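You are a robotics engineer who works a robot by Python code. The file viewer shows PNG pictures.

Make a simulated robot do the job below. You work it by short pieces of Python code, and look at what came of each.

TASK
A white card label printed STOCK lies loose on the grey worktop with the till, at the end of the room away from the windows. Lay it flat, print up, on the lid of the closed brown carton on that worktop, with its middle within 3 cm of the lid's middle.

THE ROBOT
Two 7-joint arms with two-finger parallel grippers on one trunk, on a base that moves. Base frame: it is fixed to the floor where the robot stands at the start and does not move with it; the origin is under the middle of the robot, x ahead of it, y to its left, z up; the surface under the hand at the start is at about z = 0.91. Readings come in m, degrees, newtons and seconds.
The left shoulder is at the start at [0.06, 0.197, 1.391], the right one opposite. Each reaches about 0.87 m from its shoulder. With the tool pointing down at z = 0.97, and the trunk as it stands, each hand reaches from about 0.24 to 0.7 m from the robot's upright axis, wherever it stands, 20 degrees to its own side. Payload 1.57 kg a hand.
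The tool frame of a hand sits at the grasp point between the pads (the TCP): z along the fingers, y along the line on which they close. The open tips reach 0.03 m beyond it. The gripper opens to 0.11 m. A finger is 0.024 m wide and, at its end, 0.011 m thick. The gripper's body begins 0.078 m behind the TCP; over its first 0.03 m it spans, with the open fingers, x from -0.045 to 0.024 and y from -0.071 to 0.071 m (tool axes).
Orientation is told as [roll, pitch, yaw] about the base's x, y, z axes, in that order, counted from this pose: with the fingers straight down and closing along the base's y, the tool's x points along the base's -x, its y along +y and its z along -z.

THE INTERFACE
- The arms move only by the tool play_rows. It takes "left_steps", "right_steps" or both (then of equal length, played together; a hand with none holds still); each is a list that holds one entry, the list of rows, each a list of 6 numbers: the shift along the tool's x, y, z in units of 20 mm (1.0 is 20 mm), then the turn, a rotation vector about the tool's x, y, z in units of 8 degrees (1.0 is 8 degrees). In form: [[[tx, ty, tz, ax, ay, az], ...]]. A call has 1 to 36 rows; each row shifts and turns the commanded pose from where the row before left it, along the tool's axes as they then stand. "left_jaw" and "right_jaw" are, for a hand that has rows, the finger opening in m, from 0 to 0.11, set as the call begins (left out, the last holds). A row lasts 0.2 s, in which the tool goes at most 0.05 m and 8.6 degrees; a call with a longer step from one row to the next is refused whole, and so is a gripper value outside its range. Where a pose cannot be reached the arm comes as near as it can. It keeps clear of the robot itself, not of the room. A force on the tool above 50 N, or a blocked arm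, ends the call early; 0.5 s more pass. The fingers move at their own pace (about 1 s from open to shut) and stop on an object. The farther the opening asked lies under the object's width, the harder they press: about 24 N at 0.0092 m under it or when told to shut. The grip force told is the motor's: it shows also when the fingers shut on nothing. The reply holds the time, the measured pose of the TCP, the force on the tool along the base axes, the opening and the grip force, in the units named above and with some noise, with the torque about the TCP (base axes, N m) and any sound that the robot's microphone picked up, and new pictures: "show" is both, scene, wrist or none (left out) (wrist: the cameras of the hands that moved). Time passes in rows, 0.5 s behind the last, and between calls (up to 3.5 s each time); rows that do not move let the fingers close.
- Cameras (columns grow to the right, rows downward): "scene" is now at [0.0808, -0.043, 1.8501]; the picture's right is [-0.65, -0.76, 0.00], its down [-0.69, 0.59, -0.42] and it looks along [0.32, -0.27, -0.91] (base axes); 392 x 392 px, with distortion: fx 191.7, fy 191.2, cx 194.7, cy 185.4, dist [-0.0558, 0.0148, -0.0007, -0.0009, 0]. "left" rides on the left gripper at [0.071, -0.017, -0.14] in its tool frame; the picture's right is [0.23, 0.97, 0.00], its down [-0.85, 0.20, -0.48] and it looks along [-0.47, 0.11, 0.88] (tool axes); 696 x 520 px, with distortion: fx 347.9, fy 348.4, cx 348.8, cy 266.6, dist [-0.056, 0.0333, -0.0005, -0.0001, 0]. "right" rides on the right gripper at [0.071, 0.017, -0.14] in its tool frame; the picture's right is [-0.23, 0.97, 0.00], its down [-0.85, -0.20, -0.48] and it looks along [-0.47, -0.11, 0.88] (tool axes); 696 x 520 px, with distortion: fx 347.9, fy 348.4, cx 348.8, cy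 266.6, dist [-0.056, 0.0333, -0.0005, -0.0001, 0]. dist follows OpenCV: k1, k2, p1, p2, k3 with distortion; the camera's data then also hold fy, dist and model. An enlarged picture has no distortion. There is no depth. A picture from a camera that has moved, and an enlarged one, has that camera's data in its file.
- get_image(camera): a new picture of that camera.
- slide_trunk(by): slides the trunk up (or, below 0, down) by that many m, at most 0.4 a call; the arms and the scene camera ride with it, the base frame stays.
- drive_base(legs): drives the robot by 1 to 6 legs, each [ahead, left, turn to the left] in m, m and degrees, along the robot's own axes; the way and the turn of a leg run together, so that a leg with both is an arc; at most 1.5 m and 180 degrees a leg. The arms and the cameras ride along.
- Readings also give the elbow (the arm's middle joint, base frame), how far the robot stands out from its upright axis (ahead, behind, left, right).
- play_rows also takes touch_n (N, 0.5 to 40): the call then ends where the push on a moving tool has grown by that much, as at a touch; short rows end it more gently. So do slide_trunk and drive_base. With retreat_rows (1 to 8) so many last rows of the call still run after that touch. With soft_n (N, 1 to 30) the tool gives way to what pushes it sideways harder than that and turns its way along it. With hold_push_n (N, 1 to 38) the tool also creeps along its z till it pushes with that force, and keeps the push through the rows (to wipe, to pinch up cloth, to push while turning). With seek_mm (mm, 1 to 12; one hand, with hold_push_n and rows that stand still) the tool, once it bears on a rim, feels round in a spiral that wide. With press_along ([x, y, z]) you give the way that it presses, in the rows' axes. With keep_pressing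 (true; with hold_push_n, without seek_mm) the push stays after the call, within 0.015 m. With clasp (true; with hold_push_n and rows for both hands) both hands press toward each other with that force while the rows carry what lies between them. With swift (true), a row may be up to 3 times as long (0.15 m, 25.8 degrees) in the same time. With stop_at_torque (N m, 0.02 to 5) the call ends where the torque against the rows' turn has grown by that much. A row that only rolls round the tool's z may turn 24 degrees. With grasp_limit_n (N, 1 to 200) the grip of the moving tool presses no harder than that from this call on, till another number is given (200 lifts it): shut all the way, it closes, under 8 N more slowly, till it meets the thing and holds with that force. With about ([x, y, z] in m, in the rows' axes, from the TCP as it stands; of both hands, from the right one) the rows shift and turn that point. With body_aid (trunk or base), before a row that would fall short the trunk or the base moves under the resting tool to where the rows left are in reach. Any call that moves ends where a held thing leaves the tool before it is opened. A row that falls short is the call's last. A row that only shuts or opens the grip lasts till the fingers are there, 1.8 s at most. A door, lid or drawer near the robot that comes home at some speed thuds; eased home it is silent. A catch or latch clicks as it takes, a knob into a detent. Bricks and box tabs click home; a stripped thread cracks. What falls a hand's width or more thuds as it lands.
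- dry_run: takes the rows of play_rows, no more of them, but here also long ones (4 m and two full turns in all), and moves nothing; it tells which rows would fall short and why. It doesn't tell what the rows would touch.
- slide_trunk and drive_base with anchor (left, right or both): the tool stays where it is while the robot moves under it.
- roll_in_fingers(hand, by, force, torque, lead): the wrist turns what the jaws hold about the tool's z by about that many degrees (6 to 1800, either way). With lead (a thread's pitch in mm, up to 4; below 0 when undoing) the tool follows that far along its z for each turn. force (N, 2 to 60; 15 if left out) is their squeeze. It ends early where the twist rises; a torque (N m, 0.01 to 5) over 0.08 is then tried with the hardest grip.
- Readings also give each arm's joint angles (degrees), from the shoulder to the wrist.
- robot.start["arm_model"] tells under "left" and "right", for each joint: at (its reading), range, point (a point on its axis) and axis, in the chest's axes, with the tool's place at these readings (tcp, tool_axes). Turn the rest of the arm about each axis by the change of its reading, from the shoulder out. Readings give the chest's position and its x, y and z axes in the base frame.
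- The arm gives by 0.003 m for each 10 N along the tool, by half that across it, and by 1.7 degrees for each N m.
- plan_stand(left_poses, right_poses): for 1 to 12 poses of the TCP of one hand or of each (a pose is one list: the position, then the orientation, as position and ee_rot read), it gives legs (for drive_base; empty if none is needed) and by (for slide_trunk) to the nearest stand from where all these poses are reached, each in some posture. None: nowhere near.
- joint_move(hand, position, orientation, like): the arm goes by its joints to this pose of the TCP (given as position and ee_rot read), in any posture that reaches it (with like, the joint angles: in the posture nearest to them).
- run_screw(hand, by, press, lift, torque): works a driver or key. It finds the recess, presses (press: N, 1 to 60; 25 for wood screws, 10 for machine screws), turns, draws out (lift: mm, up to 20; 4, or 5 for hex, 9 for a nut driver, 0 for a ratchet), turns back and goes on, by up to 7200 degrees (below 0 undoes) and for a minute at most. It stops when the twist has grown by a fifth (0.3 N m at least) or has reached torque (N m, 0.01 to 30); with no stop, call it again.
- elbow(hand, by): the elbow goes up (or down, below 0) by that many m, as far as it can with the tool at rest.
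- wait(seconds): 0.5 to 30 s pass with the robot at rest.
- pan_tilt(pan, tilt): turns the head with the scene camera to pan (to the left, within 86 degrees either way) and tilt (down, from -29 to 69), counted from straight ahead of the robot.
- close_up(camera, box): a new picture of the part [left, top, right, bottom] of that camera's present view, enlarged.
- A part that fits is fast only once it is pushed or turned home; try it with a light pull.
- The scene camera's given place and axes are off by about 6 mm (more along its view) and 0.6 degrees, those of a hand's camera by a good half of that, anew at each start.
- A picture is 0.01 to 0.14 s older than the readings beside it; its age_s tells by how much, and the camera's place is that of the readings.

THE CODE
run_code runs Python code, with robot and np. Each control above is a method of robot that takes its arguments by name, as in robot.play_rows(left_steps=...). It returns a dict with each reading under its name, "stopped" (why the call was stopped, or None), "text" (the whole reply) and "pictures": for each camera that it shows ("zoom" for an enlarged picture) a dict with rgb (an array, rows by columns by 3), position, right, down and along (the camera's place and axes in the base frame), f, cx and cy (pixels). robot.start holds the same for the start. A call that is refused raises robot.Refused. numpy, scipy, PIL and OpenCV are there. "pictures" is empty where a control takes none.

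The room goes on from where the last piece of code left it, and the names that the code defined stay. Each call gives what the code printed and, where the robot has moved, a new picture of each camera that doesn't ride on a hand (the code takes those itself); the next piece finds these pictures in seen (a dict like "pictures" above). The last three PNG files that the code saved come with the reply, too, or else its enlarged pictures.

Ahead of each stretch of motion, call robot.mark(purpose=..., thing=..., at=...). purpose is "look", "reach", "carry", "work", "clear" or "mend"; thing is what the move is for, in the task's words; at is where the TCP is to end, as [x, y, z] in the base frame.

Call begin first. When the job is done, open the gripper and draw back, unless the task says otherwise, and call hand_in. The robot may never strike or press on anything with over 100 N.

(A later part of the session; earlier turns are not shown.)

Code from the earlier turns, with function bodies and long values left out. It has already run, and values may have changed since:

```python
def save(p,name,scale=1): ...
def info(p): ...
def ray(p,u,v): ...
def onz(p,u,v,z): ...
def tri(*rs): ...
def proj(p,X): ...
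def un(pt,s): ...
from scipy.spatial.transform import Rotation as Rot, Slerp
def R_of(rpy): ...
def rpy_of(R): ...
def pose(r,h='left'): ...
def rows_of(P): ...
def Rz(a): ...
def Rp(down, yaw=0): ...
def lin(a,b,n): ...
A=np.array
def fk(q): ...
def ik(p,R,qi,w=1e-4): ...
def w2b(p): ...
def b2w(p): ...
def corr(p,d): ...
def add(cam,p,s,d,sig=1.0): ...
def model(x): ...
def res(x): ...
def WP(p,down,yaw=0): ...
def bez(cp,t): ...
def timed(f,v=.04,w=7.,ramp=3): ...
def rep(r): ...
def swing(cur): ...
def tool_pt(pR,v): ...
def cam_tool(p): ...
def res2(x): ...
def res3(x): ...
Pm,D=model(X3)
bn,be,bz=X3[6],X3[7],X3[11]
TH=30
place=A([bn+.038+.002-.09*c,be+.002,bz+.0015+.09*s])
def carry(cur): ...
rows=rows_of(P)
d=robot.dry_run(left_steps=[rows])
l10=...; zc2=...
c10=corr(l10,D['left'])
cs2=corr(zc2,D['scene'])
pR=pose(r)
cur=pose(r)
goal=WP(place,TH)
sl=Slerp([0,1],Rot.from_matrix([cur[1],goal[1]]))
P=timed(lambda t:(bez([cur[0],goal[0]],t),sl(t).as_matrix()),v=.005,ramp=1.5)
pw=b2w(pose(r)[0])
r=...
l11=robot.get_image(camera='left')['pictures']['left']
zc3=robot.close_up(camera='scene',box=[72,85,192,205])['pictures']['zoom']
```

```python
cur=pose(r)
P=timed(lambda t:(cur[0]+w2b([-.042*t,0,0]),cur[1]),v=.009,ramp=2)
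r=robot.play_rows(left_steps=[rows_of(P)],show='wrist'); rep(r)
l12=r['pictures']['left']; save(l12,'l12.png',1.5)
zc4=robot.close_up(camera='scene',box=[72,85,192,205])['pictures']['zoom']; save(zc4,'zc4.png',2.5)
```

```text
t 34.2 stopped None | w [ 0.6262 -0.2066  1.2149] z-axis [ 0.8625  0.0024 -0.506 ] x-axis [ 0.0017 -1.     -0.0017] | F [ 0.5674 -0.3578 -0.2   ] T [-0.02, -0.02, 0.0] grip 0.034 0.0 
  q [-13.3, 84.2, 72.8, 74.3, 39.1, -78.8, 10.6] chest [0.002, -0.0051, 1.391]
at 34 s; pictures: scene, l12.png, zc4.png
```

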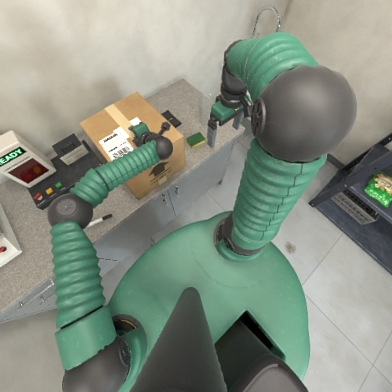

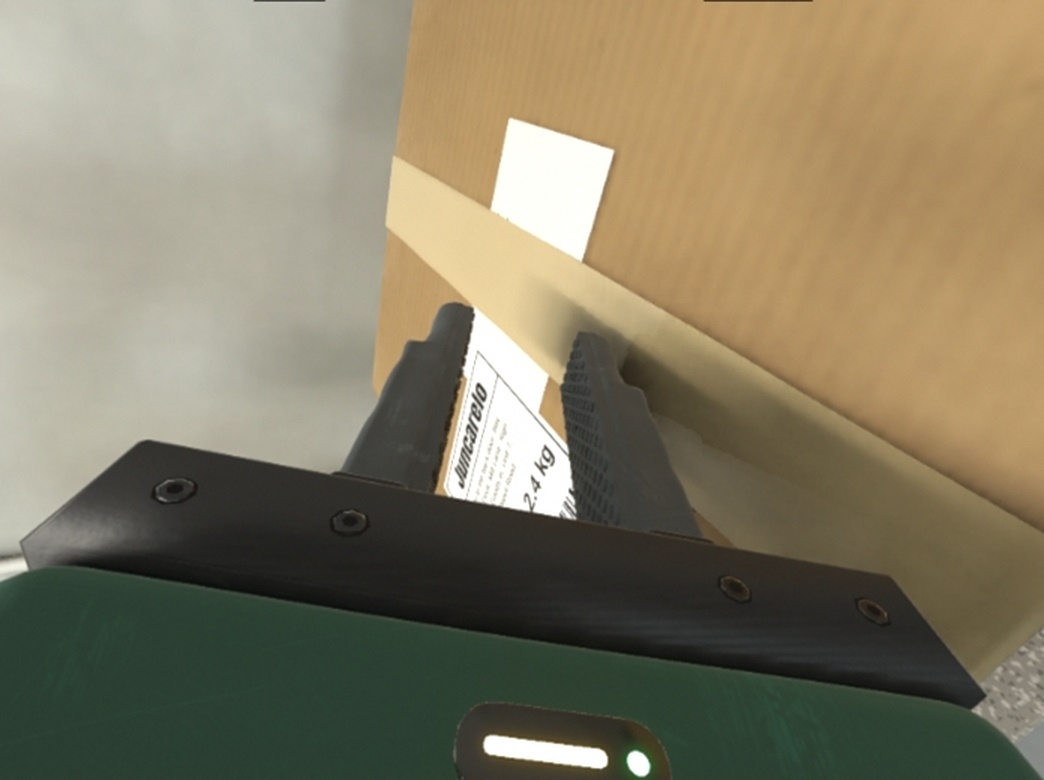

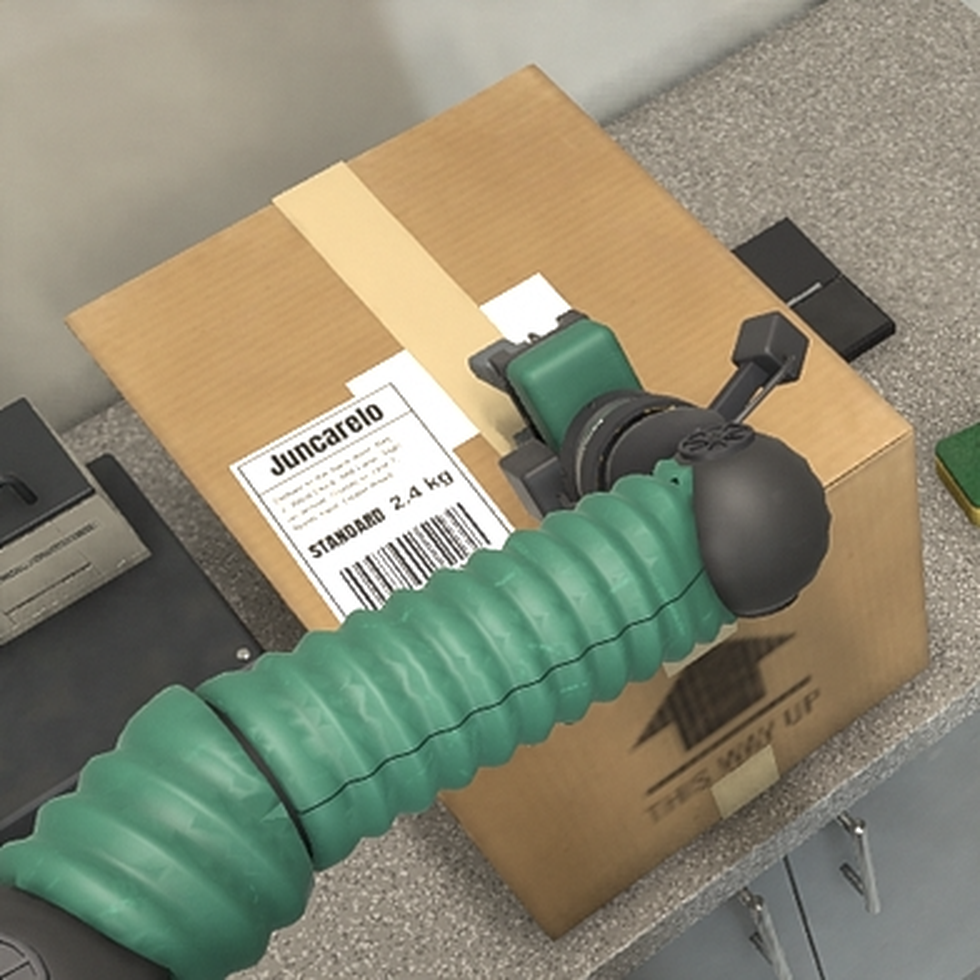

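```python
cur=pose(r)
robot.mark(purpose='clear',thing='white card label printed STOCK',at=[float(x) for x in w2b([.54,.02,1.34])])
mid=(w2b([.605,-.195,1.275]),cur[1])
P1=timed(lambda t:(bez([cur[0],mid[0]],t),cur[1]),v=.022,ramp=1.5)
def away(cur):
    goal=WP([.54,.02,1.34],45,-15); sl=Slerp([0,1],Rot.from_matrix([cur[1],goal[1]]))
    return timed(lambda t:(bez([cur[0],w2b([.58,-.16,1.34]),goal[0]],t),sl(t).as_matrix()),v=.038,ramp=2.5)
d=robot.dry_run(left_steps=[rows_of(P1+away(mid)[1:])]); print(d['text'])
if 'every row' in d['text']:
    r=robot.play_rows(left_steps=[rows_of(P1)]); rep(r)
    r=robot.play_rows(left_steps=[rows_of(away(pose(r)))],left_jaw=0.11,show='wrist'); rep(r)
    l13=r['pictures']['left']; save(l13,'l13.png',1.5)
    zc5=robot.close_up(camera='scene',box=[72,85,192,205])['pictures']['zoom']; save(zc5,'zc5.png',2.5)
    s5=robot.get_image(camera='scene')['pictures']['scene']; save(s5,'s5.png',2.5)
```

```text
every row is in reach
t 35.6 stopped None | w [ 0.6048 -0.1944  1.2738] z-axis [ 0.8625  0.0009 -0.506 ] x-axis [-0.     -1.     -0.0017] | F [0.4927 1.1168 0.4   ] T [0.01, -0.02, 0.0] grip 0.034 0.1 
  q [-9.7, 77.3, 76.7, 82.8, 44.2, -84.0, 9.6] chest [0.0019, -0.0048, 1.391]
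t 38.6 stopped None | w [0.5386 0.0201 1.3393] z-axis [ 0.6871 -0.1867 -0.7022] x-axis [-0.2605 -0.9655  0.0017] | F [-1.1324  0.1325 -0.1   ] T [-0.01, 0.02, -0.01] grip 0.11 0.0 
  q [42.4, 71.2, 102.7, 123.2, 69.3, -74.3, -15.9] chest [0.0021, -0.0019, 1.39]
at 39 s; pictures: scene, l13.png, zc5.png, s5.png
```

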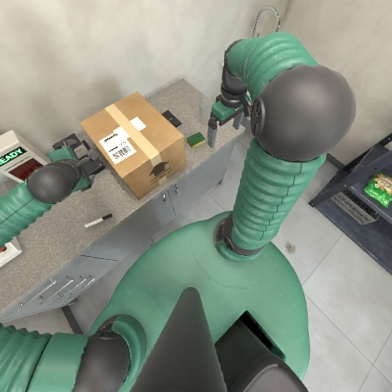

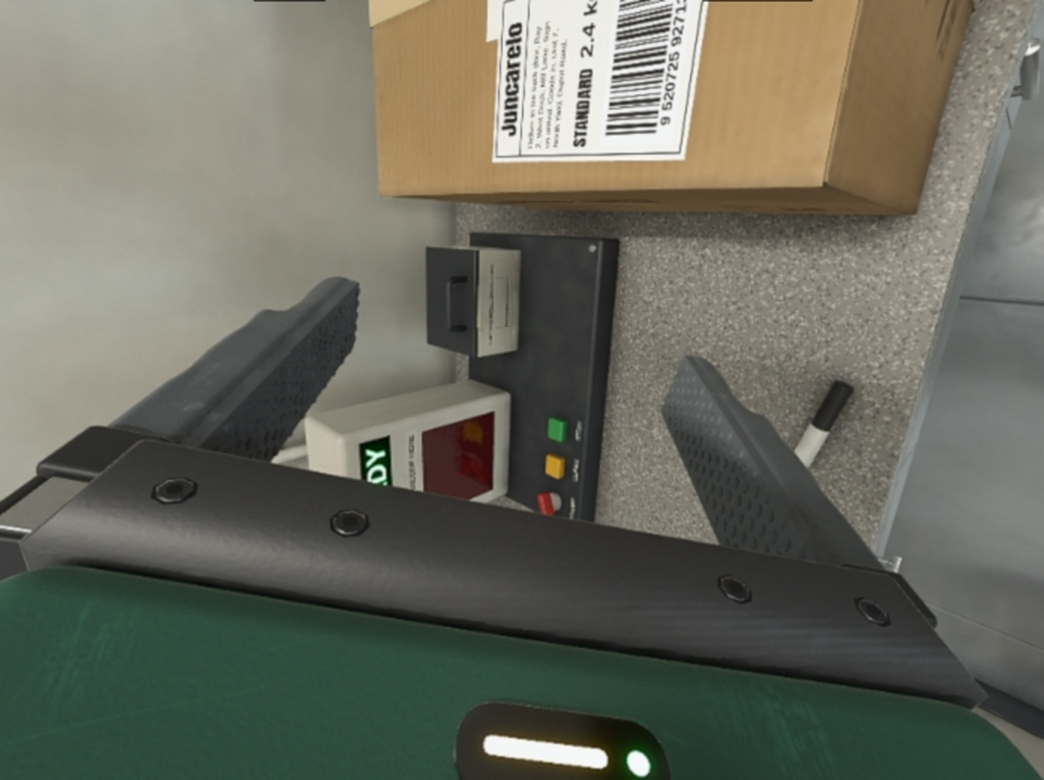

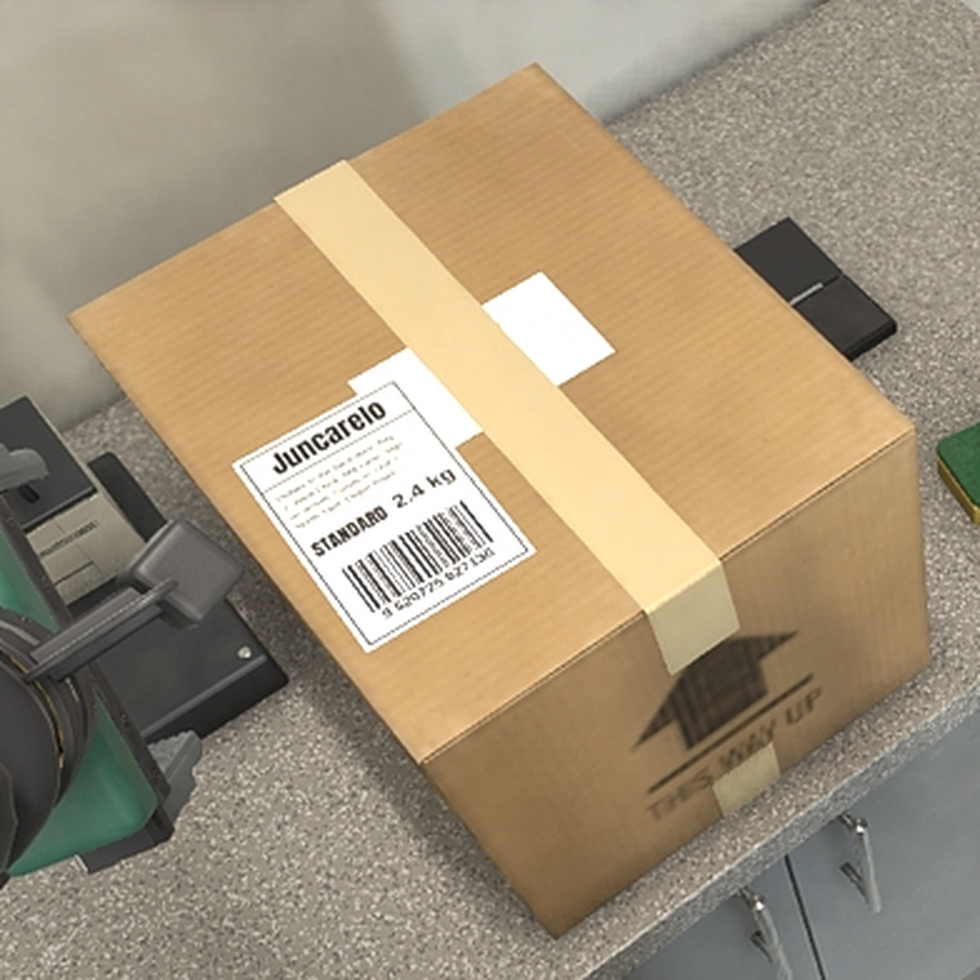

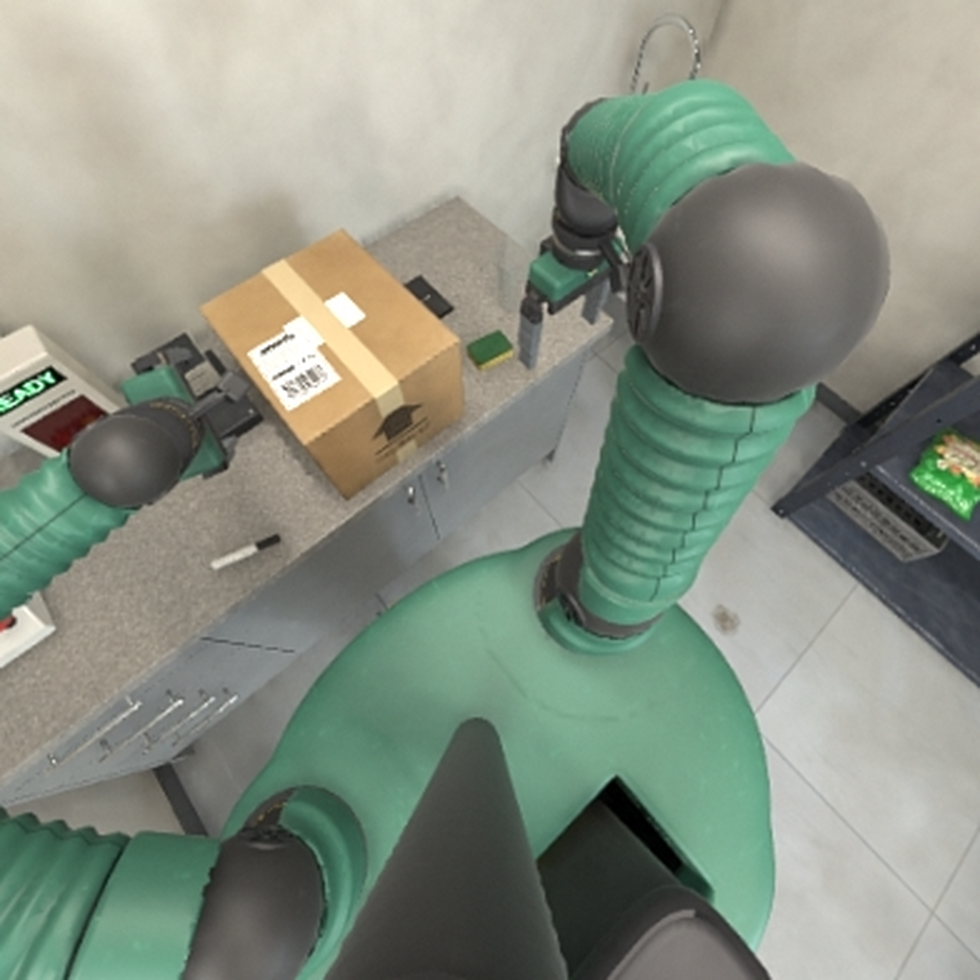

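```python
cs5=corr(zc5,D['scene'])
L=A([b2w(onz(cs5,*un(pt,2.5),bz)) for pt in [(420,763),(68,318),(535,63),(915,428)]])
K=A([b2w(onz(cs5,*un(pt,2.5),bz)) for pt in [(348,383),(541,271),(616,351)]])
print('lid middle',L.mean(0),'card middle',(K[0]+K[2])/2,'off',np.linalg.norm(L.mean(0)-(K[0]+K[2])/2),'sides',np.linalg.norm(K[0]-K[1]),np.linalg.norm(K[1]-K[2]))
zz=robot.close_up(camera='scene',box=[100,100,165,165])['pictures']['zoom']; save(zz,'zz.png',2.5)
```

```text
lid middle [ 0.7061 -0.2082  1.1677] card middle [ 0.7096 -0.2094  1.1677] off 0.003663325754085874 sides 0.128521826538314 0.07776293753714725
at 39 s; pictures: zz.png
```

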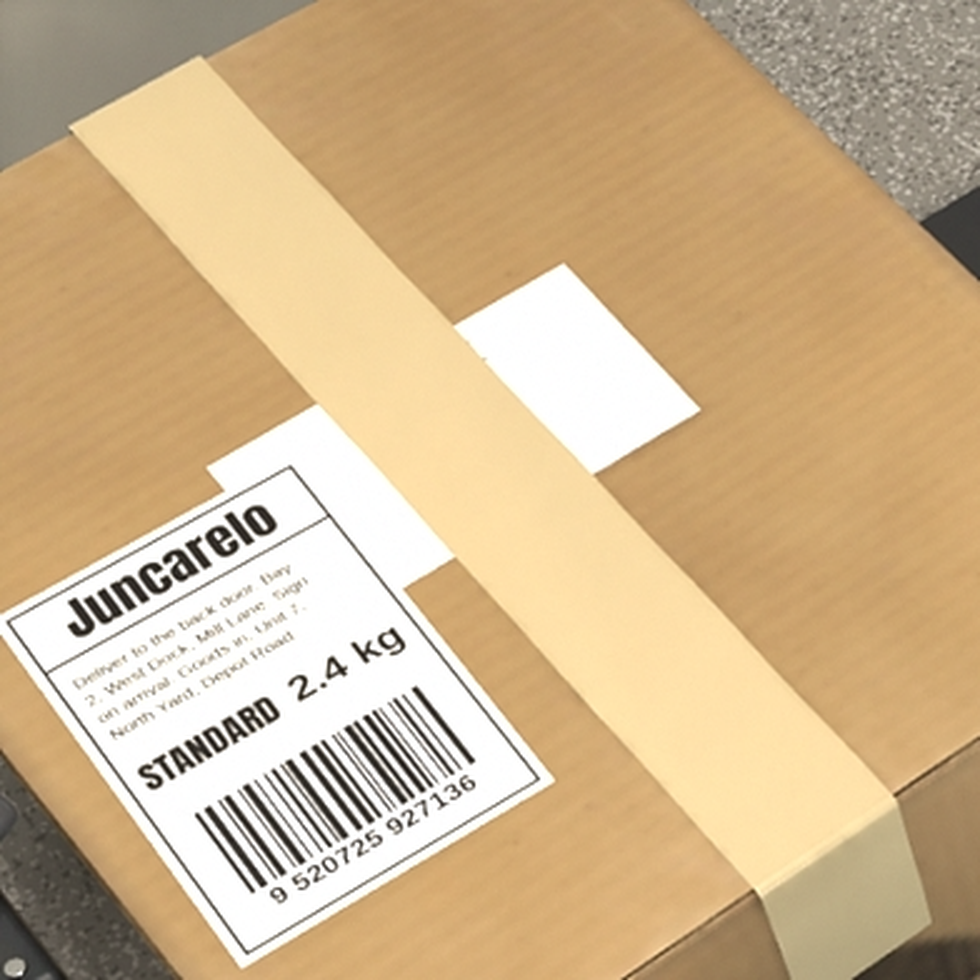

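Request:
hand_in()

```text
Handed in.
```

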